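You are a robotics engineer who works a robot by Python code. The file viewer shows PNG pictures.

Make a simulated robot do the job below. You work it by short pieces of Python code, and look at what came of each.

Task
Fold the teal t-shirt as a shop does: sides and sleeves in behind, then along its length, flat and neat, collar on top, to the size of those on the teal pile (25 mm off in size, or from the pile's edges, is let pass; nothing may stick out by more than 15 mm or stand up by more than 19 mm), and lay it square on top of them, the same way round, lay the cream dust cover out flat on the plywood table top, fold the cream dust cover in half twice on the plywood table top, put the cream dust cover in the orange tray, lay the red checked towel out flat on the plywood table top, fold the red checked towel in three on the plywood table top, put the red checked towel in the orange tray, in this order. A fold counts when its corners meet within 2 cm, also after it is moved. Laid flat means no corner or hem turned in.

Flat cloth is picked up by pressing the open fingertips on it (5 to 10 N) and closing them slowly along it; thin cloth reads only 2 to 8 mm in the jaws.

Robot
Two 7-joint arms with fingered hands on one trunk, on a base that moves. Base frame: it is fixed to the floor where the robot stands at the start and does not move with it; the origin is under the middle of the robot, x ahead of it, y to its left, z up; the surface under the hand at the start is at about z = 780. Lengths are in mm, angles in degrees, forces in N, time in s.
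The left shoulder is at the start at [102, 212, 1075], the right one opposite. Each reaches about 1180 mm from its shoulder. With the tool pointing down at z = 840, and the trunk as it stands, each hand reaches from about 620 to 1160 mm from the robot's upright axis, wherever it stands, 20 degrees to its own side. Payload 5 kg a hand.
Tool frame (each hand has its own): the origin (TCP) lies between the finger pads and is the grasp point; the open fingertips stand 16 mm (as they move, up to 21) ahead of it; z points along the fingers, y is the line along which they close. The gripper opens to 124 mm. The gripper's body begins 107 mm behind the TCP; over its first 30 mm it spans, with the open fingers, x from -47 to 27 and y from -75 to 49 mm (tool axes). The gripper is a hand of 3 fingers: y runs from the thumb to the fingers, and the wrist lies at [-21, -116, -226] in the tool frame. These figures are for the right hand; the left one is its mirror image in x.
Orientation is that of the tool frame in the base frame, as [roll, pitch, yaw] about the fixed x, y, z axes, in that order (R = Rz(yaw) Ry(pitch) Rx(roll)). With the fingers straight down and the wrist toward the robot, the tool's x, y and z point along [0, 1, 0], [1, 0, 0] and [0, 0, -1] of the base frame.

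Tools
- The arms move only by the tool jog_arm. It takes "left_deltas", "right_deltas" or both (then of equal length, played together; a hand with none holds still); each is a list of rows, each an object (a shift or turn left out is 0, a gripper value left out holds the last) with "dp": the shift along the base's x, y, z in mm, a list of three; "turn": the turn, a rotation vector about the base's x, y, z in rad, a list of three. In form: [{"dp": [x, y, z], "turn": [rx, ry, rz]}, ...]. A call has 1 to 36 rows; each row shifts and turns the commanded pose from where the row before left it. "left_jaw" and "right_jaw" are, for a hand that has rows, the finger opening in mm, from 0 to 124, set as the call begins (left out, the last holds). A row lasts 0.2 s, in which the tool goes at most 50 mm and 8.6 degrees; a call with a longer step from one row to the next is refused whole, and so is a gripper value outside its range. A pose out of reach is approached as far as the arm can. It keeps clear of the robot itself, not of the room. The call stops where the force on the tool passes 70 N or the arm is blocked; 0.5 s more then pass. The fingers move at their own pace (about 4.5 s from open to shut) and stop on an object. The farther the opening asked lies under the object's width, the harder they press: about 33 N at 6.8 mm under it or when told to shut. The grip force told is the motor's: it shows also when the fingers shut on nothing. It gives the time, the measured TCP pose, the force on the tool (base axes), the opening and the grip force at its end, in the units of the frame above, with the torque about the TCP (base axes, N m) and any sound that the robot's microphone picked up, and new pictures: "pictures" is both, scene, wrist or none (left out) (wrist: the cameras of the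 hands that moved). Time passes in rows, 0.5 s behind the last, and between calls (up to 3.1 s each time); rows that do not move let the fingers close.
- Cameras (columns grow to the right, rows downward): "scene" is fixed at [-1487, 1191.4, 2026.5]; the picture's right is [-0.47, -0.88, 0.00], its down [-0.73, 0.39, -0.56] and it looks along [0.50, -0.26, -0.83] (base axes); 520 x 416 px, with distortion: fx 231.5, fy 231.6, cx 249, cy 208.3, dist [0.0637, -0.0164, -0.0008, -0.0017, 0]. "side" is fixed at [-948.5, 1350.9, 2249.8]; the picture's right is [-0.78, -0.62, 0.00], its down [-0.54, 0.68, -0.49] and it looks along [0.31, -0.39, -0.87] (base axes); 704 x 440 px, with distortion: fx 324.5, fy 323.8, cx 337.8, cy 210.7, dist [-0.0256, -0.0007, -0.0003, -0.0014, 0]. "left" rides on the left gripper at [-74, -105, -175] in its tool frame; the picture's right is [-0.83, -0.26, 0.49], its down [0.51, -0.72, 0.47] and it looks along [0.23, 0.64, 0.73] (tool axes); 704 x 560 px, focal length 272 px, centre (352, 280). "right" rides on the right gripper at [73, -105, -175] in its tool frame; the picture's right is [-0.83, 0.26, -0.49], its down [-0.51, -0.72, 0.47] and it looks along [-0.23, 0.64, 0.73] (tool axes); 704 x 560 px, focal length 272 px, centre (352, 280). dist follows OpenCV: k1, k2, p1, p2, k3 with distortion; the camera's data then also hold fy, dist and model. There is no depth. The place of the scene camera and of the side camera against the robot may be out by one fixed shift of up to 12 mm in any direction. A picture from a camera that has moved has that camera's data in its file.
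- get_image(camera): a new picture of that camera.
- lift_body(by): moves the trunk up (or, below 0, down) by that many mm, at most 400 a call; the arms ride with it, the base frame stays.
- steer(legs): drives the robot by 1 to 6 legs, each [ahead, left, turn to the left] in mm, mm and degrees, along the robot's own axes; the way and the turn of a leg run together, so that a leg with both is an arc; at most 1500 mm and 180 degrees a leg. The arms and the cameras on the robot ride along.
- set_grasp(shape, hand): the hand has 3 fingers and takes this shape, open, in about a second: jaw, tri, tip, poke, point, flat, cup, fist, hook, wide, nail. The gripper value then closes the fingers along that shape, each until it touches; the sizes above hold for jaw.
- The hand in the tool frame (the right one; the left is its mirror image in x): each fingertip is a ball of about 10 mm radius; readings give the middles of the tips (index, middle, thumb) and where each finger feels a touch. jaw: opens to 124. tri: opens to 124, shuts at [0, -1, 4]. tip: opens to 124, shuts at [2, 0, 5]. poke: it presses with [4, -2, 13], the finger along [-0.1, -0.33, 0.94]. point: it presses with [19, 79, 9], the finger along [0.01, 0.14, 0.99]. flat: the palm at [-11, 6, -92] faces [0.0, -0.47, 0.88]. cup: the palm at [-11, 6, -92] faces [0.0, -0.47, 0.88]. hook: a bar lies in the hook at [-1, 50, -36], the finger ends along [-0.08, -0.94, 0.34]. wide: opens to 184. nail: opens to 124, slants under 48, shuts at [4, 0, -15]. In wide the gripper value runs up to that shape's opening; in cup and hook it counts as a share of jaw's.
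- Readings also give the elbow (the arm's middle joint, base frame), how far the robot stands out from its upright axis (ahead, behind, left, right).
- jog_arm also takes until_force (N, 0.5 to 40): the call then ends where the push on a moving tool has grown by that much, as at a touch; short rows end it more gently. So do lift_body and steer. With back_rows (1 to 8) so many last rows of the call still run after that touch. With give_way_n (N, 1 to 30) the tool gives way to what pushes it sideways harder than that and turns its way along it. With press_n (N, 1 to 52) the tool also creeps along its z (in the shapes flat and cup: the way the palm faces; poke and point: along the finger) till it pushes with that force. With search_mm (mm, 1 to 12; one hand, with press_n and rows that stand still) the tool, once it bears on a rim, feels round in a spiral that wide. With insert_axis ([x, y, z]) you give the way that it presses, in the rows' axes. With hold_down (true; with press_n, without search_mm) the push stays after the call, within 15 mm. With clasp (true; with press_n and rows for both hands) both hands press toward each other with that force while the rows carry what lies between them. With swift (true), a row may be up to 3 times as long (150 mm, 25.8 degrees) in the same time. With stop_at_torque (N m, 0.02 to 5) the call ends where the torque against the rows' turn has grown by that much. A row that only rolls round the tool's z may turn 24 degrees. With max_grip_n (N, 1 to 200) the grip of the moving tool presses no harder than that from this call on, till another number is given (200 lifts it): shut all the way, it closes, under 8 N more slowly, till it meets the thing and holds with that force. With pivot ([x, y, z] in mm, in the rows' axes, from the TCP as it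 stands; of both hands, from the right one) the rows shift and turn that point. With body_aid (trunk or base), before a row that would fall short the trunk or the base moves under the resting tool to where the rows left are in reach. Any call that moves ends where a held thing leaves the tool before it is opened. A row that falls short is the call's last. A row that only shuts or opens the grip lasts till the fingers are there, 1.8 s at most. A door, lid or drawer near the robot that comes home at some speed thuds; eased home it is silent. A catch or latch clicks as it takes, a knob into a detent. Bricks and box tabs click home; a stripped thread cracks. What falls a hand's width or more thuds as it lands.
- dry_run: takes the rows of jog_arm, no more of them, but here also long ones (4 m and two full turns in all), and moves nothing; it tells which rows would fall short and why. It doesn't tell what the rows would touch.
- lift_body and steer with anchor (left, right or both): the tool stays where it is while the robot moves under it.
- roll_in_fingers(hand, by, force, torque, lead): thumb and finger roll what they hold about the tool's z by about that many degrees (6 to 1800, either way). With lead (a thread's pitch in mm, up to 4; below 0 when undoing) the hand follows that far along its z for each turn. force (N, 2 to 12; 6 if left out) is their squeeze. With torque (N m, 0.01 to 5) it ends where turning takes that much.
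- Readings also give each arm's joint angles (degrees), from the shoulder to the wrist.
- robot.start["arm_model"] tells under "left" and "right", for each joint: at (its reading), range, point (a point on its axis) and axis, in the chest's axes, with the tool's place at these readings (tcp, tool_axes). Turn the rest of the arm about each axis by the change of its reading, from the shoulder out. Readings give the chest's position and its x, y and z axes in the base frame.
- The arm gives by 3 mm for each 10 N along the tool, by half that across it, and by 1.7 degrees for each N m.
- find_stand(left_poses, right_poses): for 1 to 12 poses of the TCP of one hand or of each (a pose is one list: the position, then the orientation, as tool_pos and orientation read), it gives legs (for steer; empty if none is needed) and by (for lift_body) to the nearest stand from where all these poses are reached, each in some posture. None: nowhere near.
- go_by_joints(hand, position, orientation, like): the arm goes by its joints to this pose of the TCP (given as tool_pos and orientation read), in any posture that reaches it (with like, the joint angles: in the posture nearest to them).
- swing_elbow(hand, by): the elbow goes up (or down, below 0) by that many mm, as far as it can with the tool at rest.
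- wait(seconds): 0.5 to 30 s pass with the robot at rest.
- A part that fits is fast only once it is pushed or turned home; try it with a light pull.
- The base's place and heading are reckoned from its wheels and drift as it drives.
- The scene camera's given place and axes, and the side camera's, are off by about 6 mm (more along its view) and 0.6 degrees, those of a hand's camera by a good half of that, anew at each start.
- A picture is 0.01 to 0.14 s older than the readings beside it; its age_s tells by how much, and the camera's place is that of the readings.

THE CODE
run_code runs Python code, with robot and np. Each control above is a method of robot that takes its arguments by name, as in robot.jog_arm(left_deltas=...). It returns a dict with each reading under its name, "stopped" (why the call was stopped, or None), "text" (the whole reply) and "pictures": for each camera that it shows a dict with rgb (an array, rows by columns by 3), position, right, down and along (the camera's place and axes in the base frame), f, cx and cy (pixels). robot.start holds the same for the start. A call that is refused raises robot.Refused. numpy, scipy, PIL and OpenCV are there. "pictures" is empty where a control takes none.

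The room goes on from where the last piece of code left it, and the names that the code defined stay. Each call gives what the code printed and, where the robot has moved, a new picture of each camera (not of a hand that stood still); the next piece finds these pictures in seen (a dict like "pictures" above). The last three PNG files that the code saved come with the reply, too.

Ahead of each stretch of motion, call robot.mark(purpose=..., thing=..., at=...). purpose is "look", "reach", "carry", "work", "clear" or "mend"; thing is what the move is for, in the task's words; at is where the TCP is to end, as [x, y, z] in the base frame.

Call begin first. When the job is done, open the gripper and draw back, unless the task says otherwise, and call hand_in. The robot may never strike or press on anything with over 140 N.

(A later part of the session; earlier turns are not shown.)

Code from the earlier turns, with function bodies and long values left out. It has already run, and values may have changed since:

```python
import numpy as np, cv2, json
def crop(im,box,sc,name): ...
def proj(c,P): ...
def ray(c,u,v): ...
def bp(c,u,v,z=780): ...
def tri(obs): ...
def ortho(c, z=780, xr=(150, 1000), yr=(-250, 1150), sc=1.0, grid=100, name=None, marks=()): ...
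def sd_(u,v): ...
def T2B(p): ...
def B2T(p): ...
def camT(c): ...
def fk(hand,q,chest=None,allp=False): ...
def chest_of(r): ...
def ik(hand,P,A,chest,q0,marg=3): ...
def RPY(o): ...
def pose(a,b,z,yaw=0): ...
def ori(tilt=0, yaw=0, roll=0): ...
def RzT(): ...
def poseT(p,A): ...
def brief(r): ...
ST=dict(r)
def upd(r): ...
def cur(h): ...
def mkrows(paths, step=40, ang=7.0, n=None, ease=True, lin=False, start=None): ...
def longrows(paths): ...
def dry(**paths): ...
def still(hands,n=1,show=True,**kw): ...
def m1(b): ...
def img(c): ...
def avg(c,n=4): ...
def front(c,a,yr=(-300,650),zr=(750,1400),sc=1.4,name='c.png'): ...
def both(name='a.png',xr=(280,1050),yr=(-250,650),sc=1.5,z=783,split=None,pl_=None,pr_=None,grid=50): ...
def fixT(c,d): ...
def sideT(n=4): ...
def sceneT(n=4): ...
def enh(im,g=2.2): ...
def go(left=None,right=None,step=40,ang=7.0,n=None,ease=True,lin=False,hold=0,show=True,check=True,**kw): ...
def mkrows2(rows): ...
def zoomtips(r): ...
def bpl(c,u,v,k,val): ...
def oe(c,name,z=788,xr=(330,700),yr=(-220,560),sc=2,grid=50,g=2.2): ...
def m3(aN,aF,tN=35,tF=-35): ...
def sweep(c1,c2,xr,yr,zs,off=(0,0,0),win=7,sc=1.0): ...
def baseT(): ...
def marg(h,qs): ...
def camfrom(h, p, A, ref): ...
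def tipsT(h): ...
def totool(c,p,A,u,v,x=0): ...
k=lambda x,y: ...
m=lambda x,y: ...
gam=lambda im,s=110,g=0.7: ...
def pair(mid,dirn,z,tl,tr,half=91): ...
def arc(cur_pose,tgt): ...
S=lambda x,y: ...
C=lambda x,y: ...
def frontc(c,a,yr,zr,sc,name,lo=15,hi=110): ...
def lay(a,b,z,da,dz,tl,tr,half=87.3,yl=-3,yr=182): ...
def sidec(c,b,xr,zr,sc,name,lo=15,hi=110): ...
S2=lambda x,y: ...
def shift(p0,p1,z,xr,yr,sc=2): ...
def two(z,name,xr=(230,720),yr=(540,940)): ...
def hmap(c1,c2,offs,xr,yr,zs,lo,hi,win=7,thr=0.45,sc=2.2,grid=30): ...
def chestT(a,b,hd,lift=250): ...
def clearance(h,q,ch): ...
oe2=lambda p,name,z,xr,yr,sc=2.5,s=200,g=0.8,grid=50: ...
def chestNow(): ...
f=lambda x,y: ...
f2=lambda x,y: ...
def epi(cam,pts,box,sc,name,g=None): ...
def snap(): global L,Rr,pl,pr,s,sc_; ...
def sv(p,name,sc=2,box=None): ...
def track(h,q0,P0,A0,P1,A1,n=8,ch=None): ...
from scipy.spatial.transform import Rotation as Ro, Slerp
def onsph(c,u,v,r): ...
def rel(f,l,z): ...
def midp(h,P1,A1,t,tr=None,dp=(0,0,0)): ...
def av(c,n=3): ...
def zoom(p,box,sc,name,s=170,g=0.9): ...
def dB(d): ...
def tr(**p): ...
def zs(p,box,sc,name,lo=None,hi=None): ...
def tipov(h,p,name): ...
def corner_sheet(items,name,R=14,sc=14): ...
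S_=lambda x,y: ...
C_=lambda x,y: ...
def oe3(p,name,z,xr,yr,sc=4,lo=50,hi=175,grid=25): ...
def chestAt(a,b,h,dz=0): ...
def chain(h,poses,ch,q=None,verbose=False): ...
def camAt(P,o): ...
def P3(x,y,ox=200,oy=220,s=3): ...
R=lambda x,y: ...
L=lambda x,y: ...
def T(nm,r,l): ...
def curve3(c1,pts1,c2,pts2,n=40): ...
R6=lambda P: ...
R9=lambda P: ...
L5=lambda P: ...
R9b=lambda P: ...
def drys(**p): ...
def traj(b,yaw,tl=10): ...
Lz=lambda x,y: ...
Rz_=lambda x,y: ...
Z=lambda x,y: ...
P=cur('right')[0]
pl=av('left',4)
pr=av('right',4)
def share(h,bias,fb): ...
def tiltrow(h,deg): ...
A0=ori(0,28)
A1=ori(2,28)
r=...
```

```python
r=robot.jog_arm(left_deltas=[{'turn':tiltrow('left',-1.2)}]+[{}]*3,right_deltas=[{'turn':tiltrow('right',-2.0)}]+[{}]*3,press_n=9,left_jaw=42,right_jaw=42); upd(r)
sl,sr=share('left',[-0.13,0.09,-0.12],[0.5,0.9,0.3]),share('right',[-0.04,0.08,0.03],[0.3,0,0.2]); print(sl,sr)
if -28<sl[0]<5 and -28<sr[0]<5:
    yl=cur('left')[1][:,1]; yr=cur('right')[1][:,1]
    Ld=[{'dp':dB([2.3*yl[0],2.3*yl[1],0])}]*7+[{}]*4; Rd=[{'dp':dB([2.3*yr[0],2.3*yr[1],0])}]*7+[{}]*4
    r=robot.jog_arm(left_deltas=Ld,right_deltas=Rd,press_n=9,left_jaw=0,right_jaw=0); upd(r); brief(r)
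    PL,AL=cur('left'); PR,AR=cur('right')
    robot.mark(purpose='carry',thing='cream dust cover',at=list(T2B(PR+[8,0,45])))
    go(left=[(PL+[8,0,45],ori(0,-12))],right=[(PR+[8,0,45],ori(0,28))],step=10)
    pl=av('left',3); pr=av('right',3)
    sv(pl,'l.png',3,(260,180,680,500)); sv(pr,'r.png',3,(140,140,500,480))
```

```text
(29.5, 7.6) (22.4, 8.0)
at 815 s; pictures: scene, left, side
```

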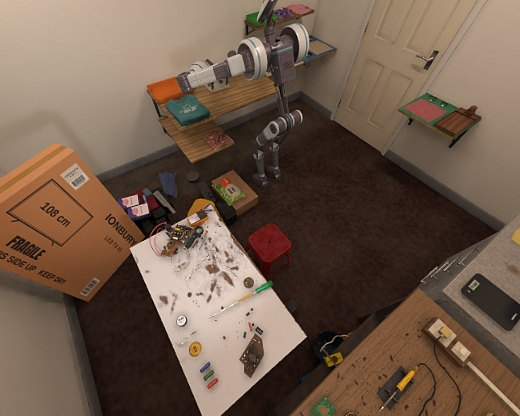

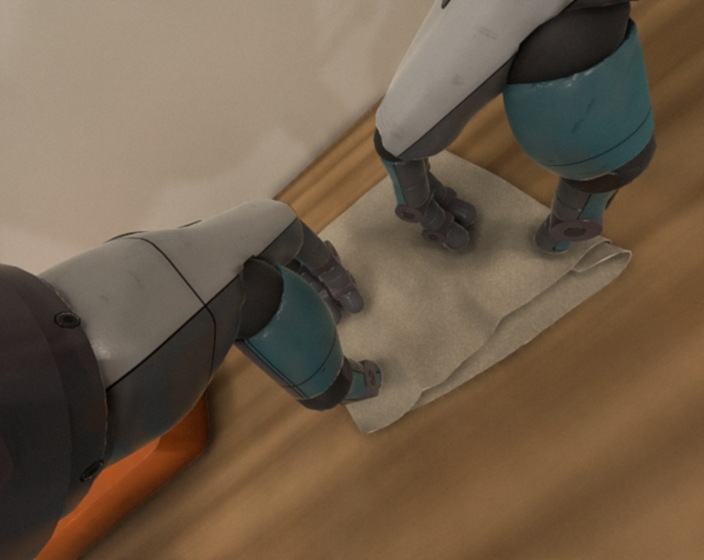

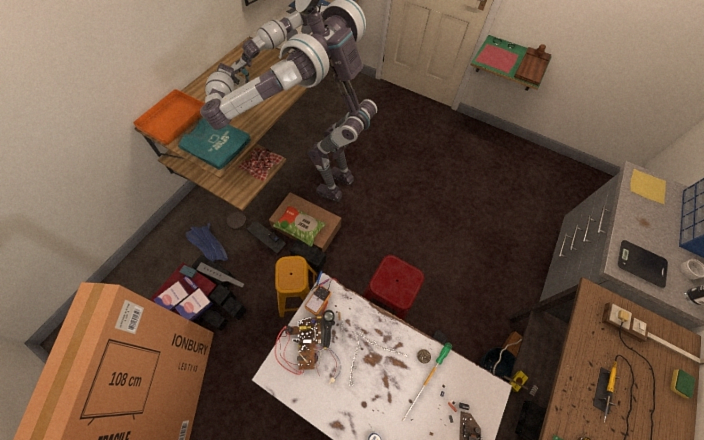

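```python
r=robot.jog_arm(left_deltas=[{'turn':tiltrow('left',0.8)}]+[{}]*2,right_deltas=[{'turn':tiltrow('right',0.8)}]+[{}]*2,press_n=9,left_jaw=42,right_jaw=42); upd(r)
sl,sr=share('left',[-0.13,0.09,-0.12],[0.5,0.9,0.3]),share('right',[-0.04,0.08,0.03],[0.3,0,0.2]); print(sl,sr)
yl=cur('left')[1][:,1]; yr=cur('right')[1][:,1]
Ld=[{'dp':dB([2.3*yl[0],2.3*yl[1],0])}]*7+[{}]*4; Rd=[{'dp':dB([2.3*yr[0],2.3*yr[1],0])}]*7+[{}]*4
if sl[0]<12 and sr[0]<12:
    r=robot.jog_arm(left_deltas=Ld,right_deltas=Rd,press_n=9,left_jaw=0,right_jaw=0); upd(r); brief(r)
    PL,AL=cur('left'); PR,AR=cur('right')
    robot.mark(purpose='carry',thing='cream dust cover',at=list(T2B(PR+[8,0,45])))
    go(left=[(PL+[8,0,45],ori(0,-12))],right=[(PR+[8,0,45],ori(0,28))],step=10)
    pl=av('left',3); pr=av('right',3)
    sv(pl,'l.png',3,(260,180,680,500)); sv(pr,'r.png',3,(140,140,500,480))
```

```text
(-2.4, 9.9) (1.4, 8.4)
stopped: None | t 818.8
left T [739.5 347.3 796. ] ori [-179.9, 0.2, 84.3] F [-1.7, -2.4, 10.8] open 3.0 grip 32.9 q [86.0, 54.3, -81.5, 108.3, 39.3, -55.2, 53.9] elb [ 353.  726. 1107.]
right T [725.2 226.7 798. ] ori [-178.2, 0.0, 124.2] F [-4.6, -2.9, 5.0] open 0.0 grip 33.2 q [93.0, 27.7, -89.5, 101.0, 39.7, -61.5, 55.5] elb [ 492. -257. 1085.]
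stopped: None | t 821.3
left T [746.7 348.3 836. ] ori [-179.6, 0.0, 84.3] F [0.5, 0.6, -0.1] open 0.9 grip 33.1 q [88.5, 54.9, -79.7, 109.7, 43.2, -58.3, 51.9] elb [ 356.  728. 1122.]
right T [734.2 226.4 839.3] ori [179.7, 0.2, 124.2] F [0.3, -0.1, -0.1] open 0.0 grip 33.1 q [95.3, 28.6, -88.2, 103.4, 40.5, -62.7, 55.6] elb [ 495. -264. 1104.]
at 821 s; pictures: scene, right, left, side, l.png, r.png
```

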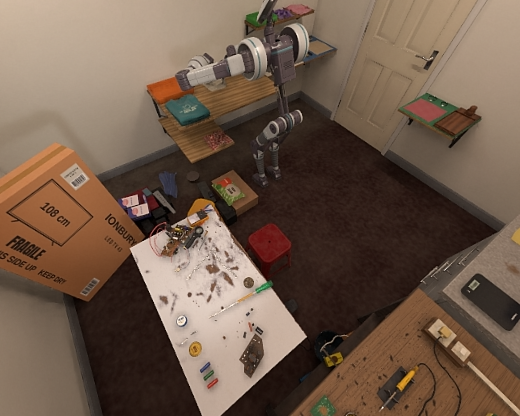

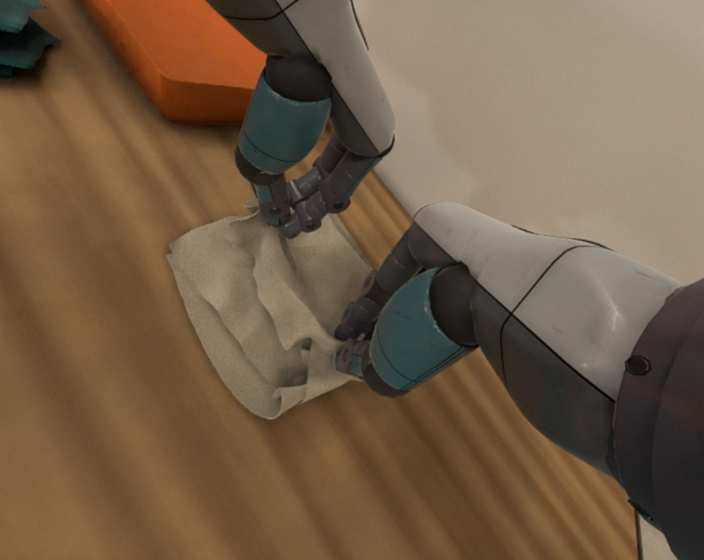

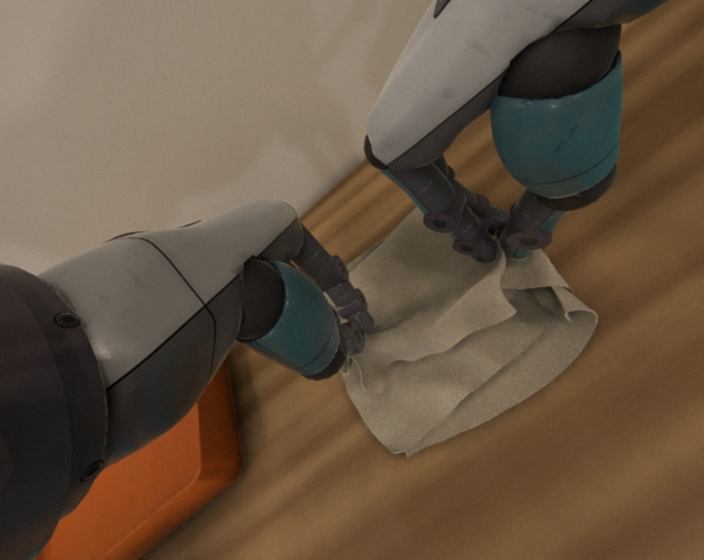

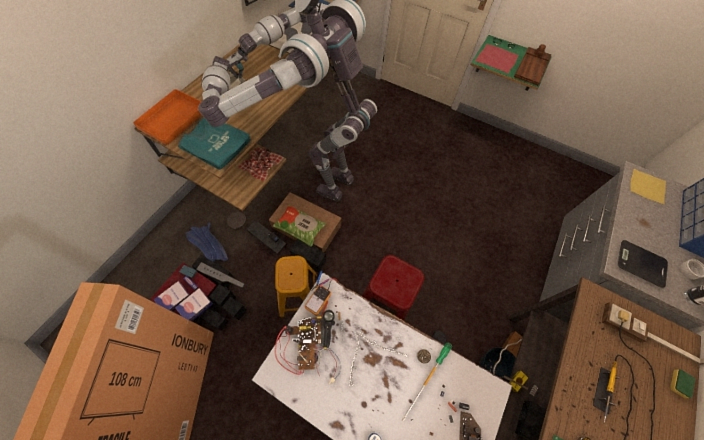

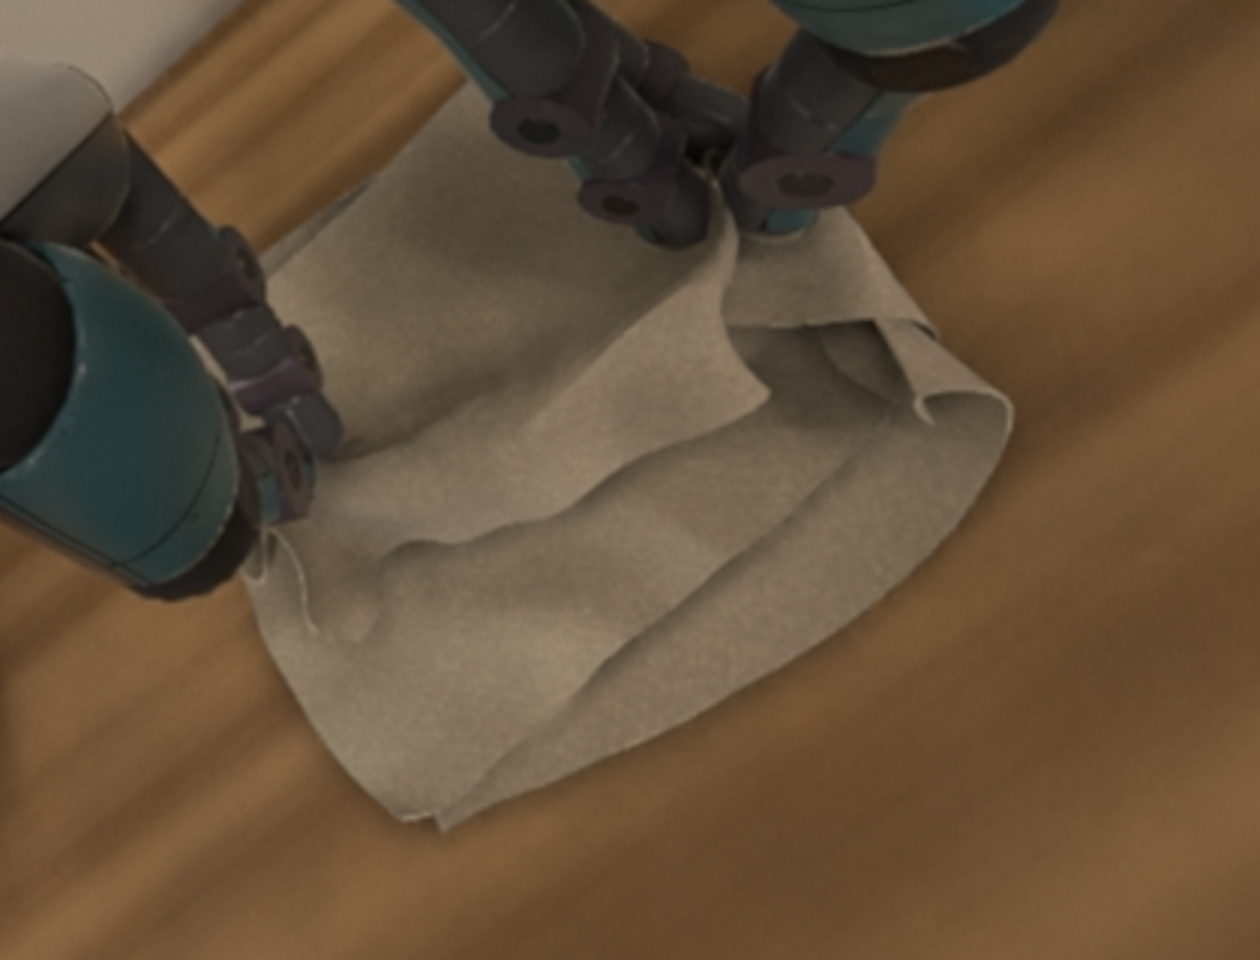

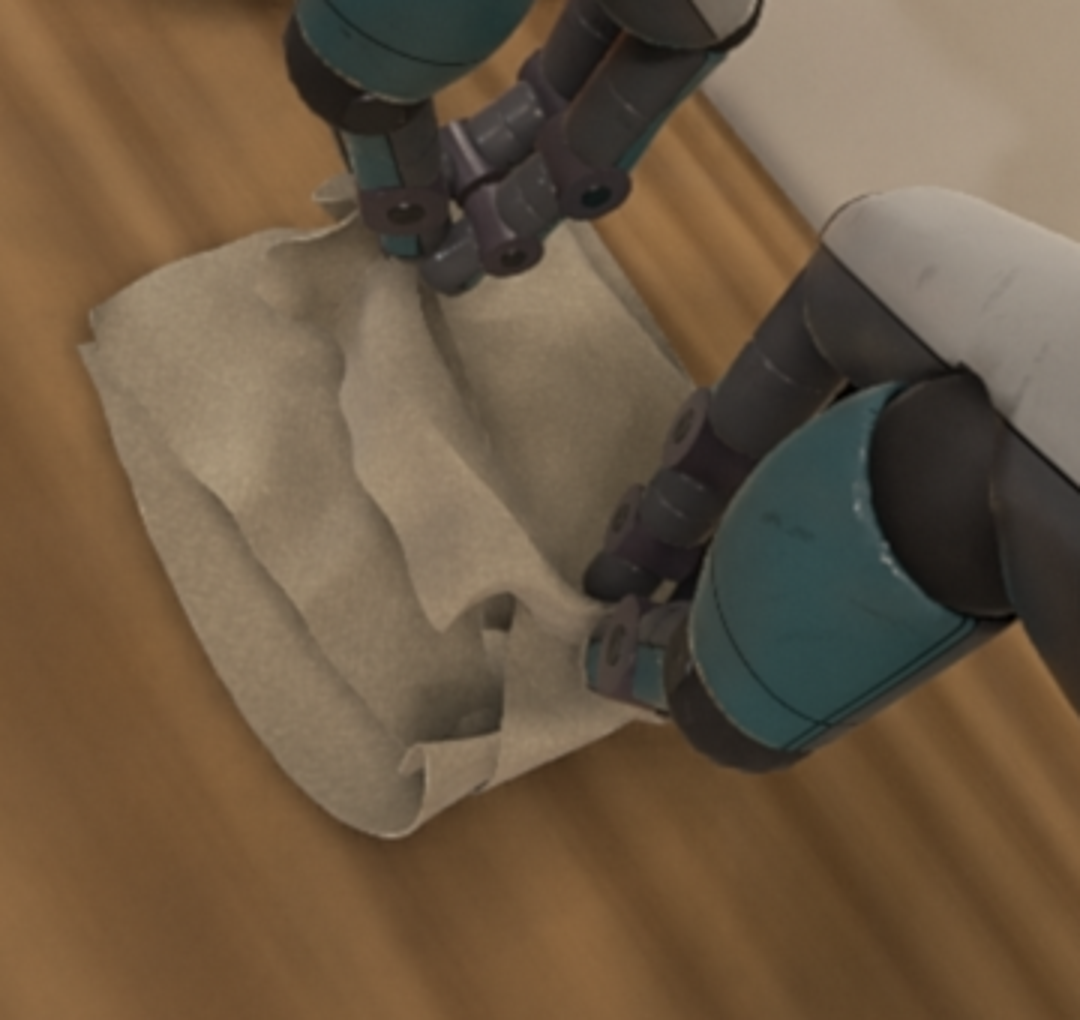

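```python
robot.mark(purpose='mend',thing='cream dust cover',at=list(T2B([710,218,800])))
go(left=[([747,348,815],ori(0,-12)),([743,347,803],ori(0,-12))],right=[([734,227,817],ori(0,28)),([729,227,805],ori(0,28))],step=8)
pl=av('left',3); pr=av('right',3)
sv(pl,'l.png',3,(260,180,680,500)); sv(pr,'r.png',3,(140,140,500,480))
```

```text
stopped: None | t 823.0
left T [743.4 346.8 802.7] ori [-179.7, -0.4, 84.3] F [0.4, 0.4, 1.5] open 0.9 grip 32.7 q [86.6, 54.1, -81.2, 108.4, 39.6, -56.3, 53.5] elb [ 355.  724. 1109.]
right T [728.9 226.7 804.6] ori [-179.9, -0.2, 124.7] F [0.5, 0.1, 1.7] open 0.0 grip 33.2 q [92.7, 28.3, -88.8, 101.9, 38.3, -60.7, 55.4] elb [ 488. -261. 1084.]
at 823 s; pictures: scene, right, left, side, l.png, r.png
```

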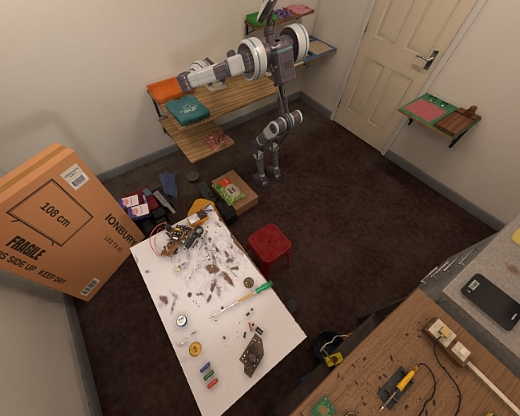

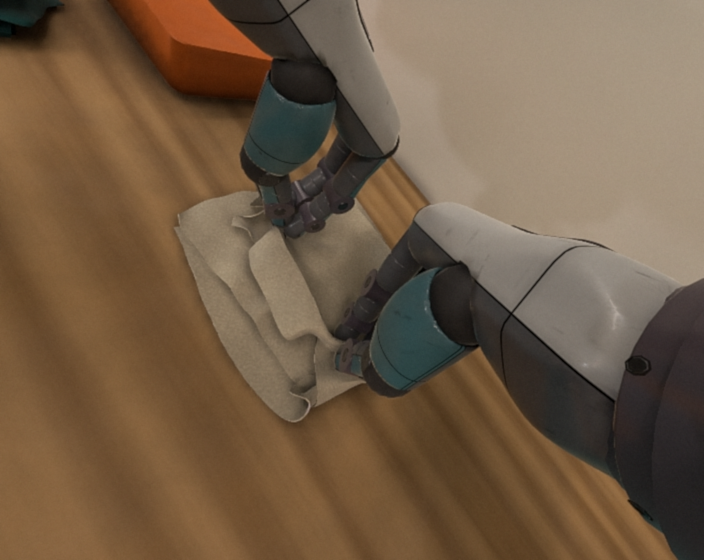

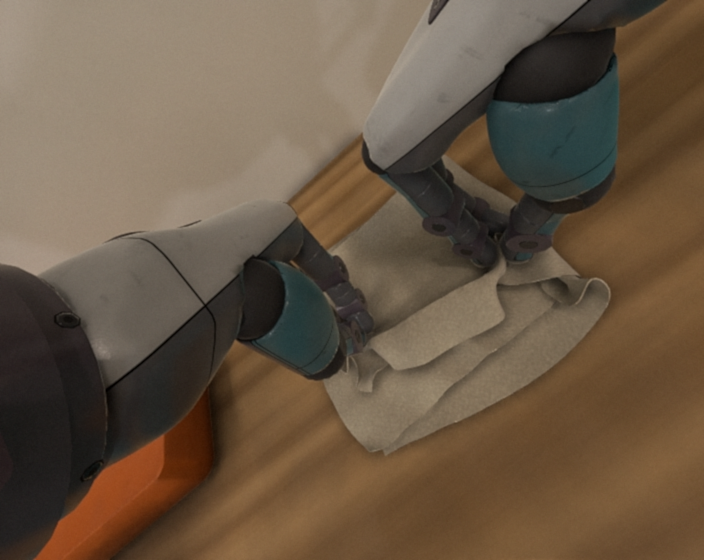

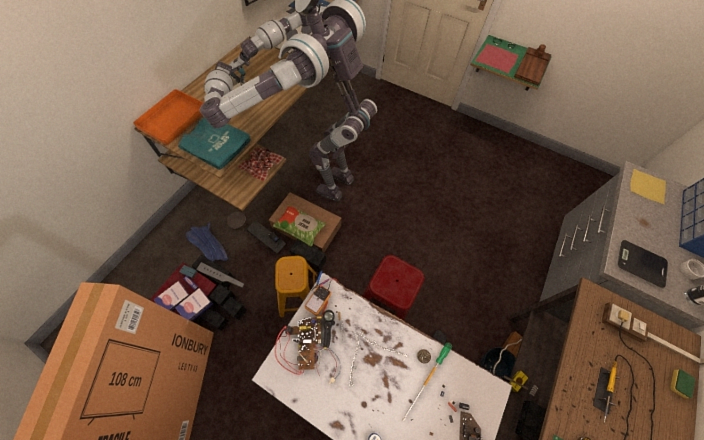

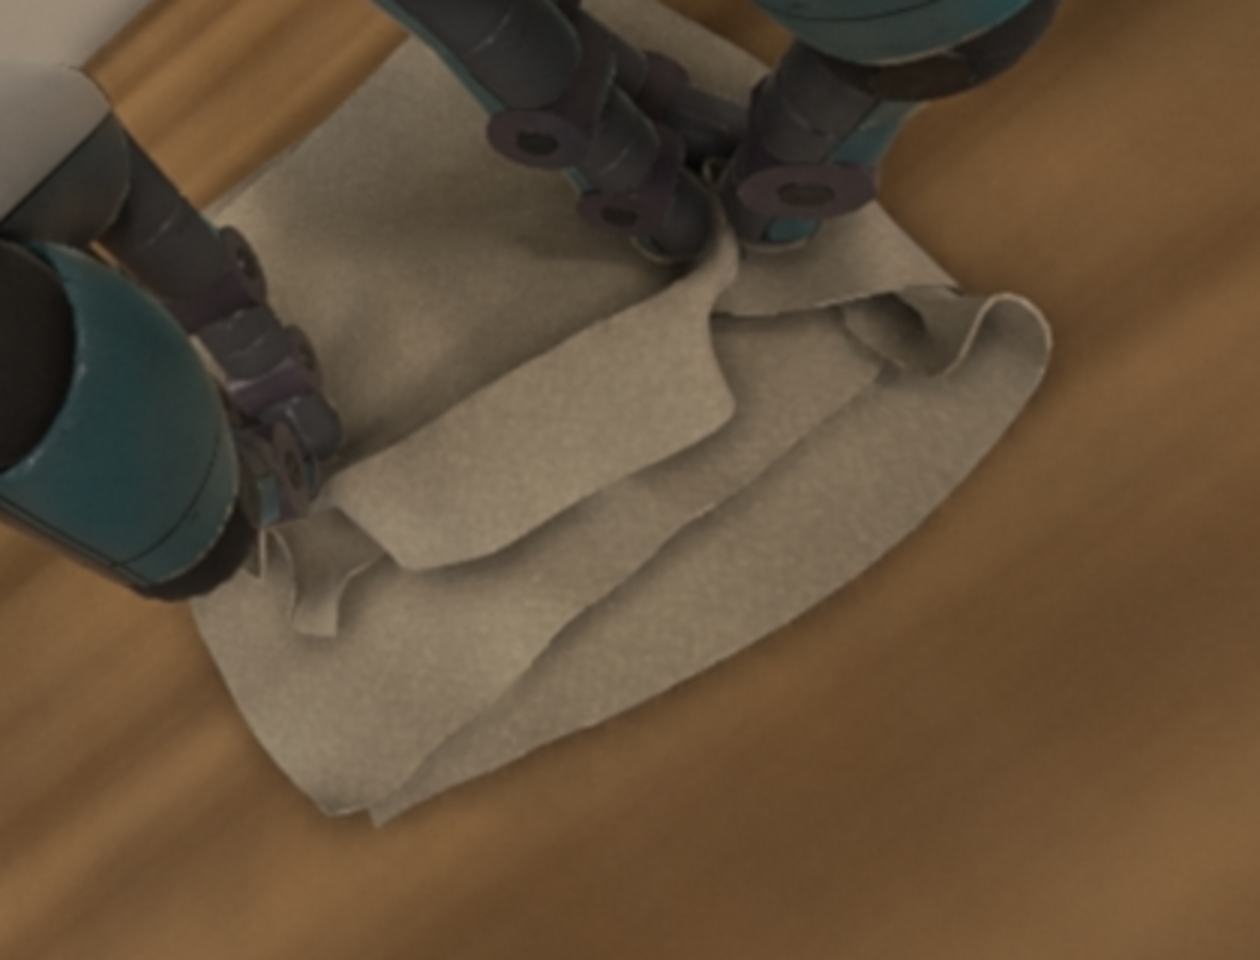

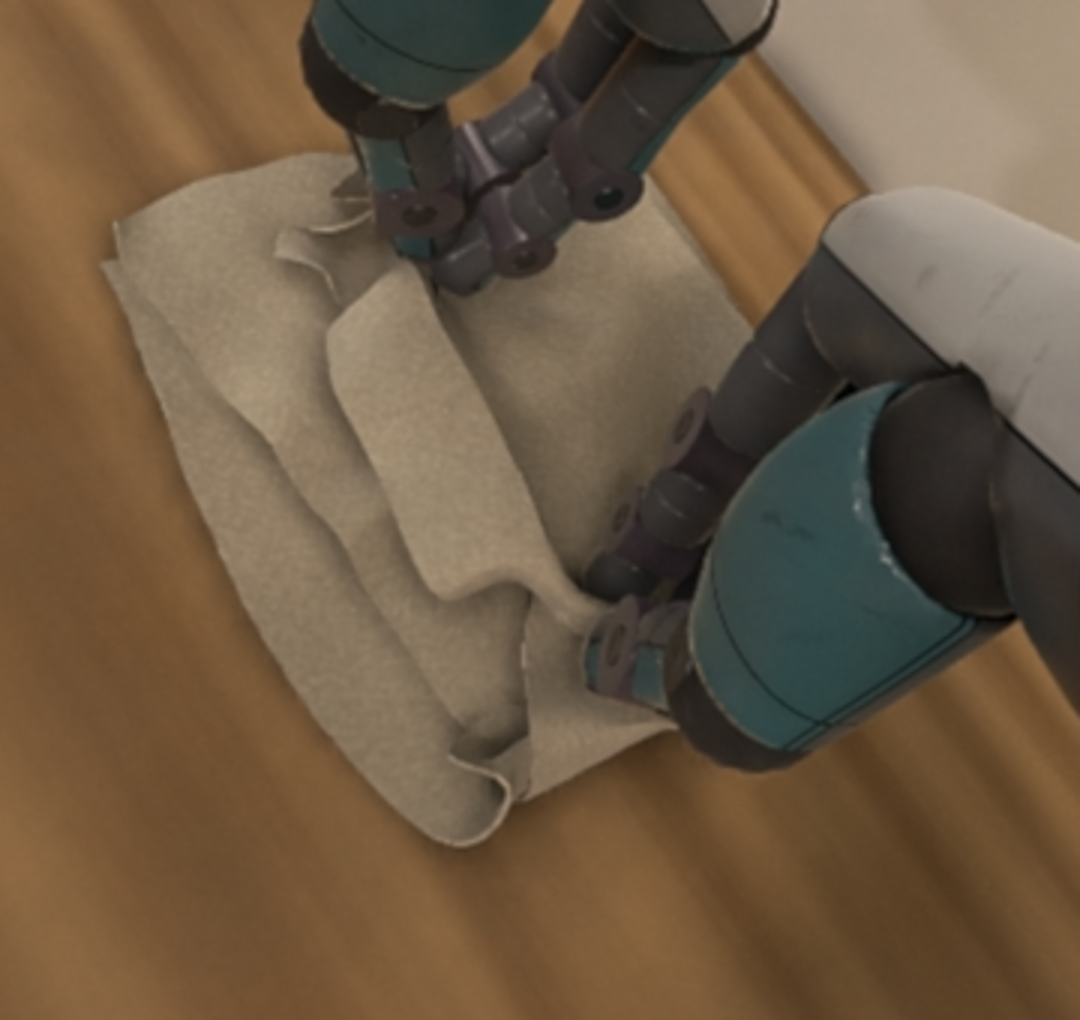

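```python
yl=cur('left')[1][:,1]; yr=cur('right')[1][:,1]
still(['left','right'],3,press_n=4,left_jaw=0,right_jaw=0,show=False)
Ld=[{'dp':dB([-3.0*yl[0],-3.0*yl[1],0])}]*8+[{}]*2; Rd=[{'dp':dB([-3.0*yr[0],-3.0*yr[1],0])}]*8+[{}]*2
r=robot.jog_arm(left_deltas=Ld,right_deltas=Rd,press_n=4,left_jaw=46,right_jaw=46); upd(r); brief(r)
print(tipsT('right'),tipsT('left'))
pl=av('left',3); pr=av('right',3)
sv(pl,'l.png',3,(260,180,680,500)); sv(pr,'r.png',3,(140,140,500,480))
oe3(pl,'o2.png',790,(600,900),(130,430),sc=3,lo=40,hi=160)
```

```text
stopped: None | t 826.4
left T [720.1 351.8 797.7] ori [-179.9, -0.4, 84.3] F [1.4, 0.4, 4.1] open 46.2 grip 0.0 q [84.8, 56.1, -80.9, 111.5, 37.6, -56.4, 55.1] elb [ 340.  735. 1108.]
right T [706.8 216.3 799.3] ori [-179.8, -0.2, 124.6] F [1.2, 0.8, 4.2] open 45.9 grip 0.0 q [91.3, 30.2, -88.7, 105.3, 36.6, -61.7, 56.7] elb [ 479. -275. 1077.]
[[731.8 238.9 793.8]
 [742.4 217.6 794.7]
 [677.3 200.7 795.6]] [[750.7 337.9 792.4]
 [755.5 361.5 794.4]
 [687.8 359.7 793.4]]
at 827 s; pictures: scene, right, left, side, l.png, r.png, o2.png
```

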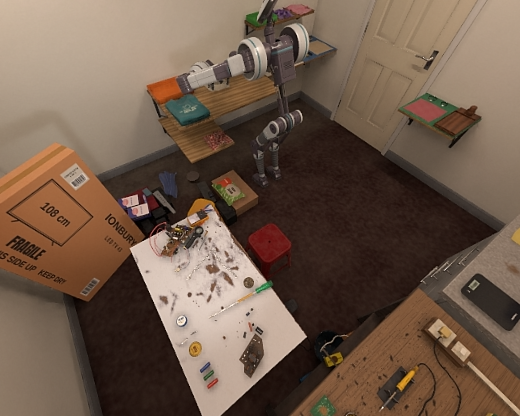

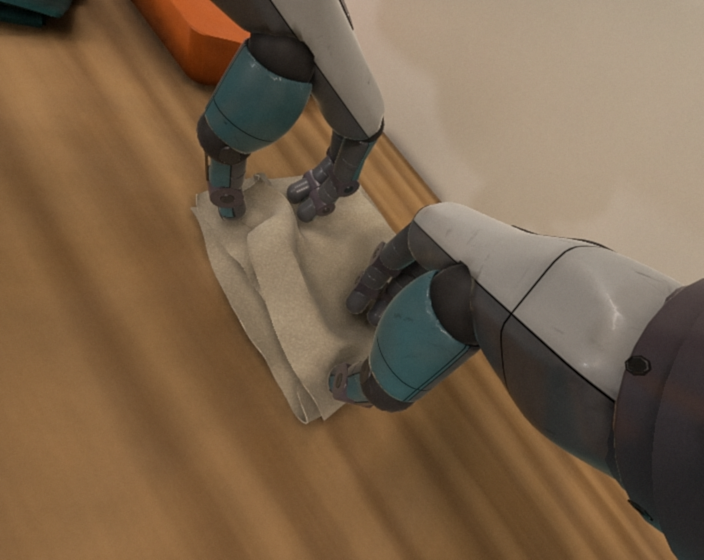

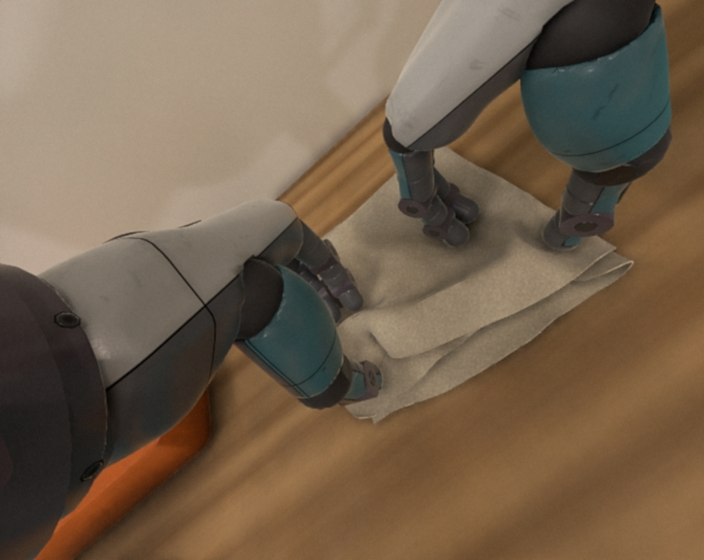

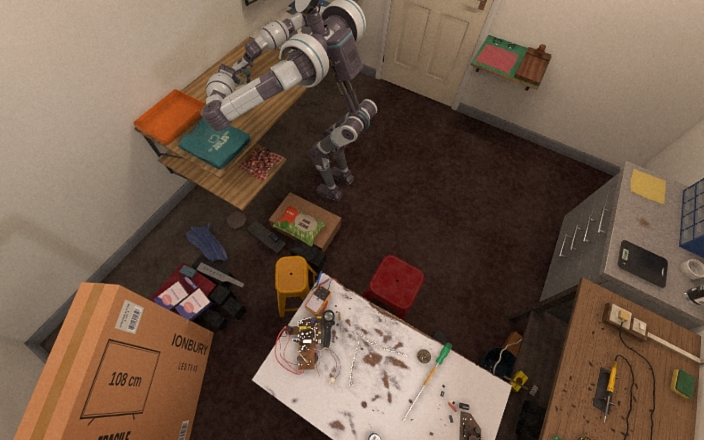

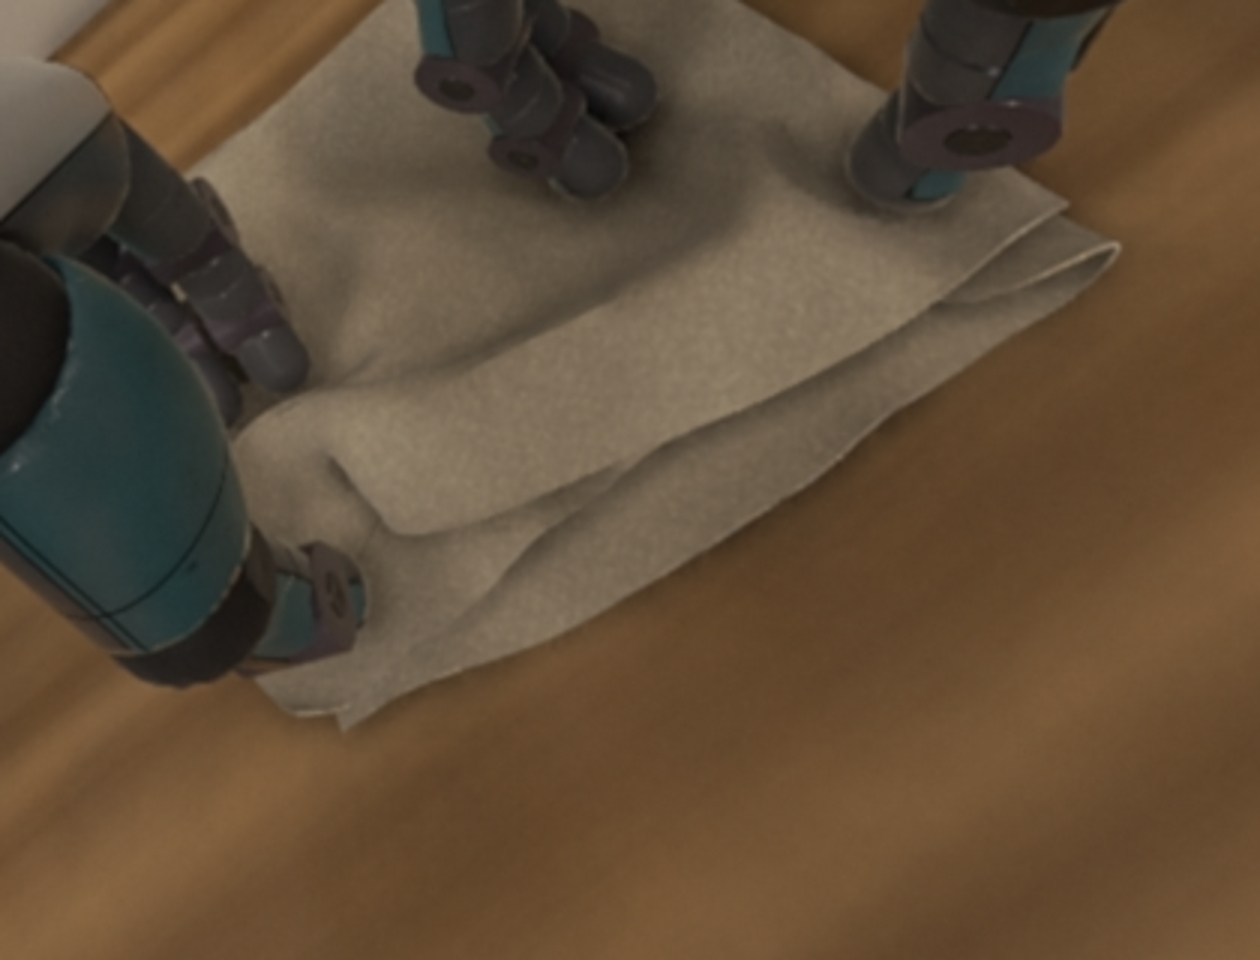

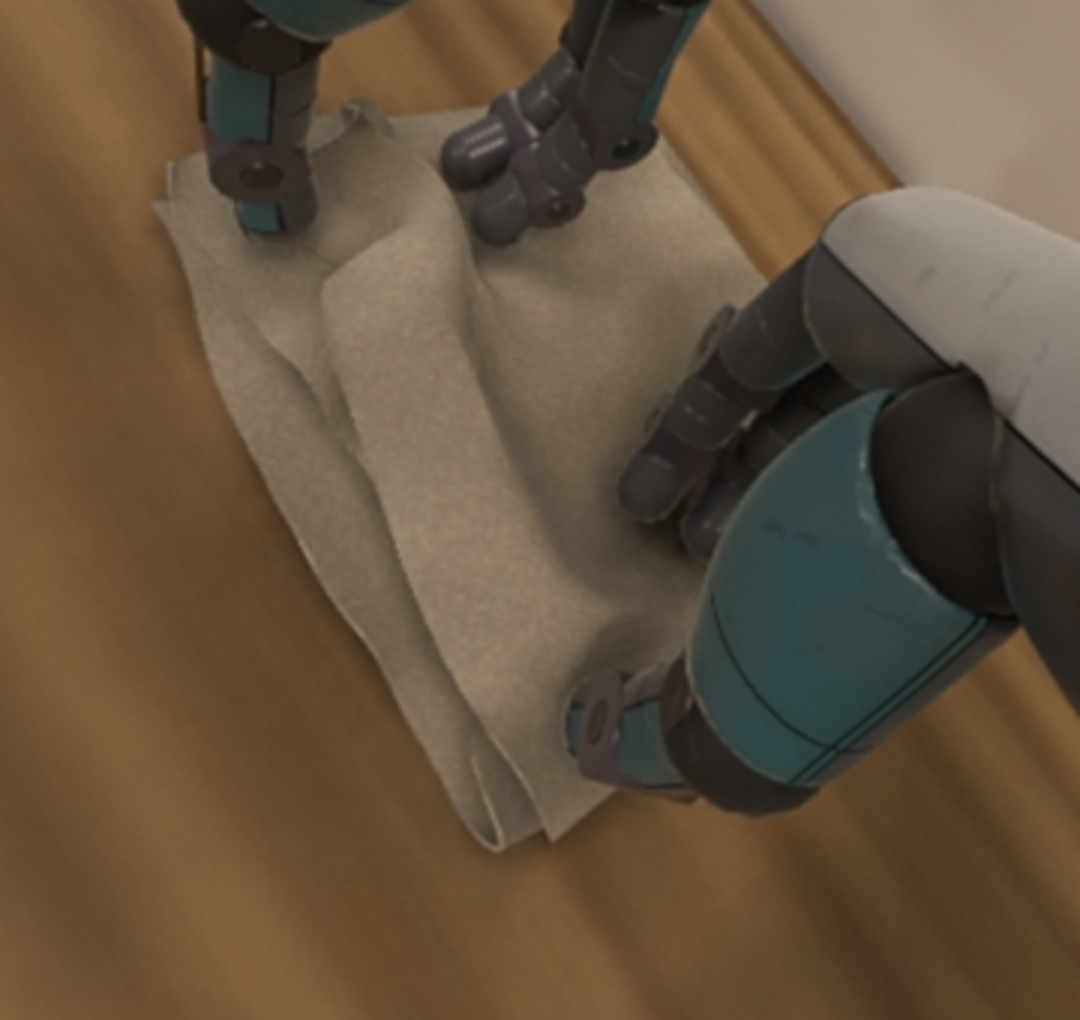

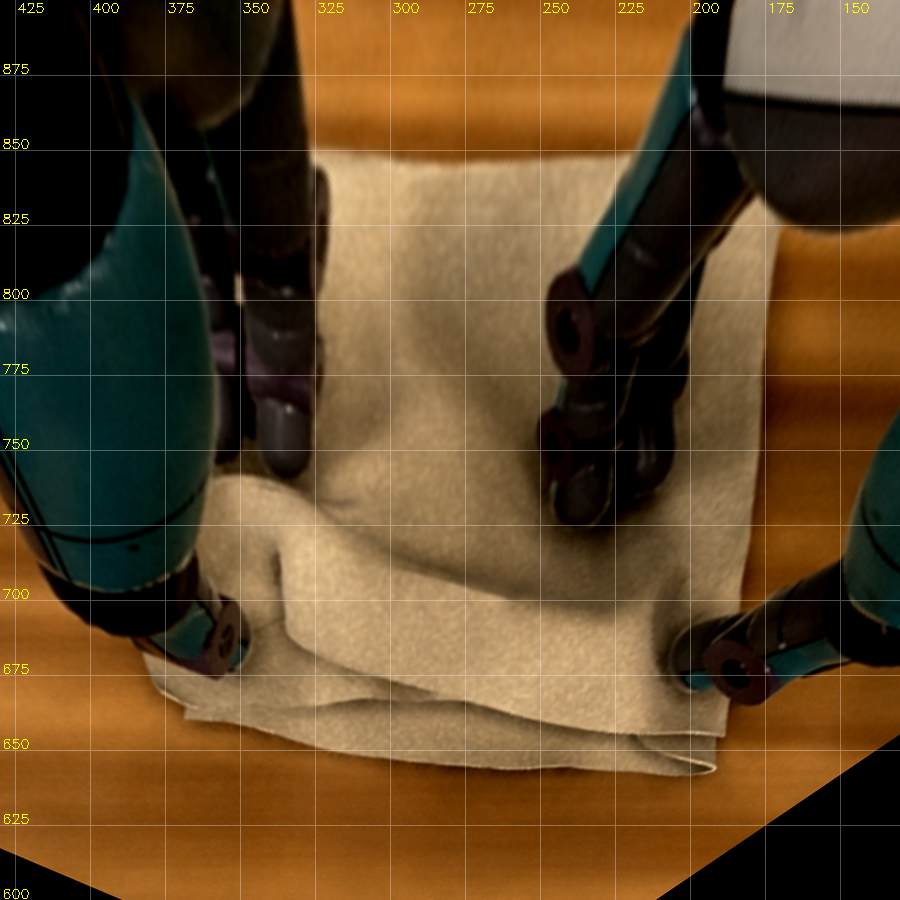

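```python
pl=av('left',6); pr=av('right',6)
zs(pr,(180,160,310,270),9,'z.png',50,170)
zs(pl,(325,290,445,430),8,'z1.png',50,170)
print(share('left',[-0.13,0.09,-0.12],[0.5,0.9,0.3]),share('right',[-0.04,0.08,0.03],[0.3,0,0.2]))
```

```text
(15.5, 3.8) (-30.5, 4.0)
at 827 s; pictures: z.png, z1.png
```

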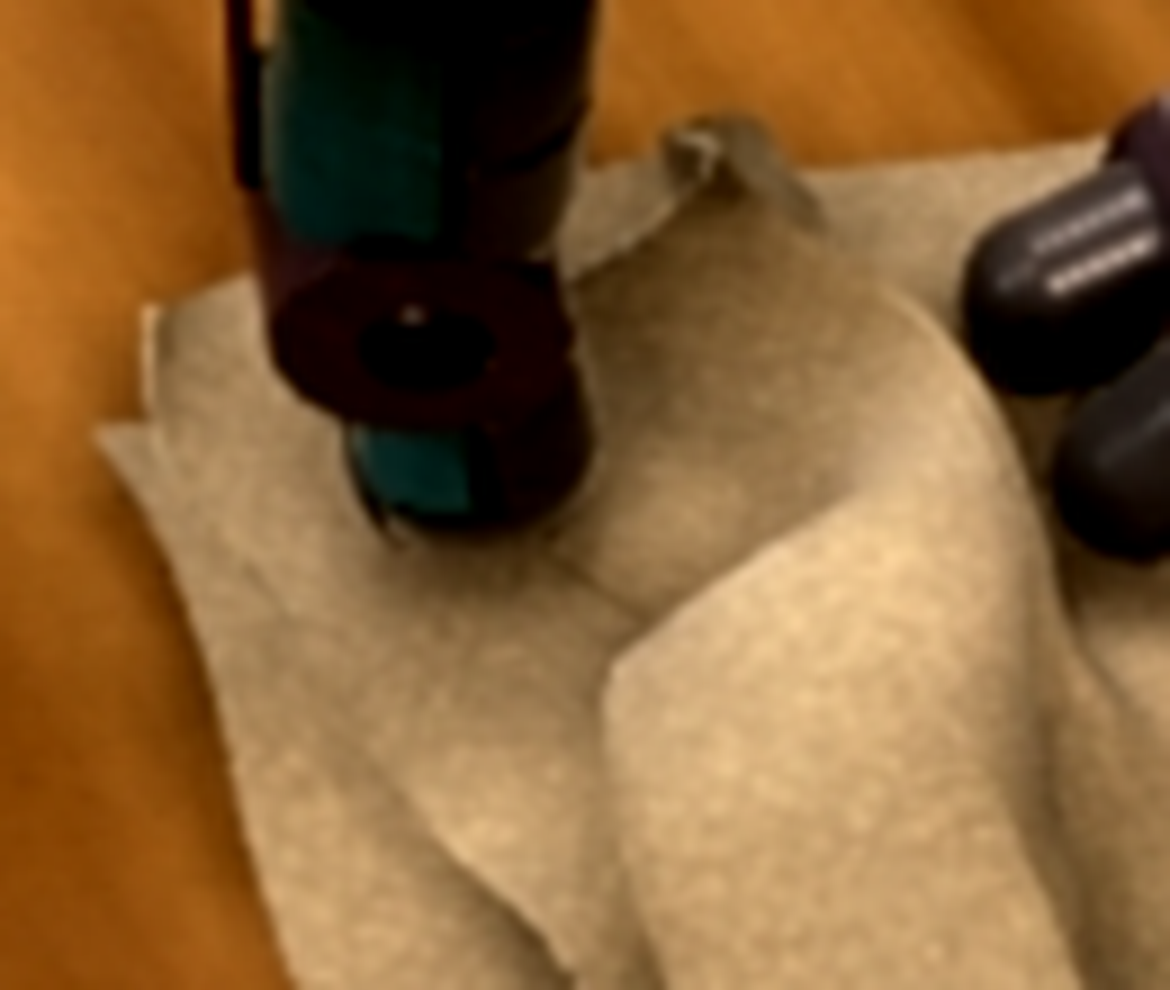

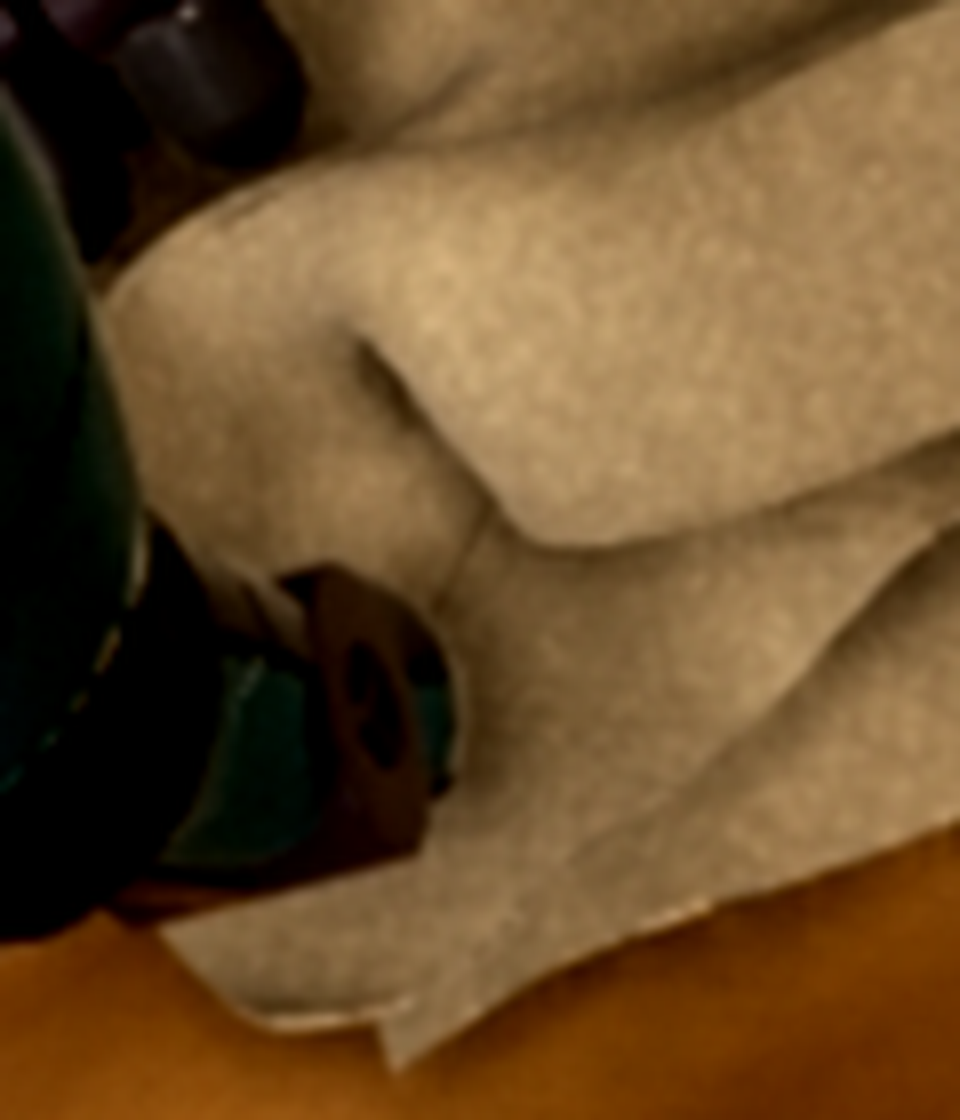

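```python
P0=cur('left')[0]; d=(np.array([712.5,360.4])-P0[:2])/4
tr_=np.array(tiltrow('left',0.5))
rows=[{'turn':list(tr_)}]+[{}]*2
r=robot.jog_arm(left_deltas=rows,press_n=6,left_jaw=46); upd(r); print(share('left',[-0.13,0.09,-0.12],[0.5,0.9,0.3]))
rows=[{'dp':dB([d[0],d[1],0]),'turn':[0,0,np.radians(-9.1/4)]}]*4+[{}]*2
r=robot.jog_arm(left_deltas=rows,press_n=6,left_jaw=66); upd(r); brief(r); print(share('left',[-0.13,0.09,-0.12],[0.5,0.9,0.3]))
pl=av('left',4); pr=av('right',4)
zs(pr,(180,160,310,270),9,'z.png',50,170)
sv(pl,'l.png',3,(260,180,680,500))
oe3(pl,'o2.png',790,(600,900),(130,430),sc=3,lo=40,hi=160)
```

```text
(-28.5, 5.2)
stopped: None | t 829.5
left T [712.3 359.4 795.9] ori [179.4, -0.4, 75.4] F [2.0, 0.3, 5.8] open 40.2 grip 3.9 q [85.3, 58.6, -82.1, 111.3, 42.4, -49.2, 44.5] elb [ 327.  746. 1118.]
right T [706.7 216.3 799.4] ori [-179.8, -0.2, 124.7] F [0.7, 0.3, 3.4] open 46.8 grip 0.1 q [91.3, 30.2, -88.7, 105.3, 36.6, -61.7, 56.7] elb [ 479. -275. 1077.]
(14.0, 5.5)
at 830 s; pictures: scene, left, side, z.png, l.png, o2.png
```

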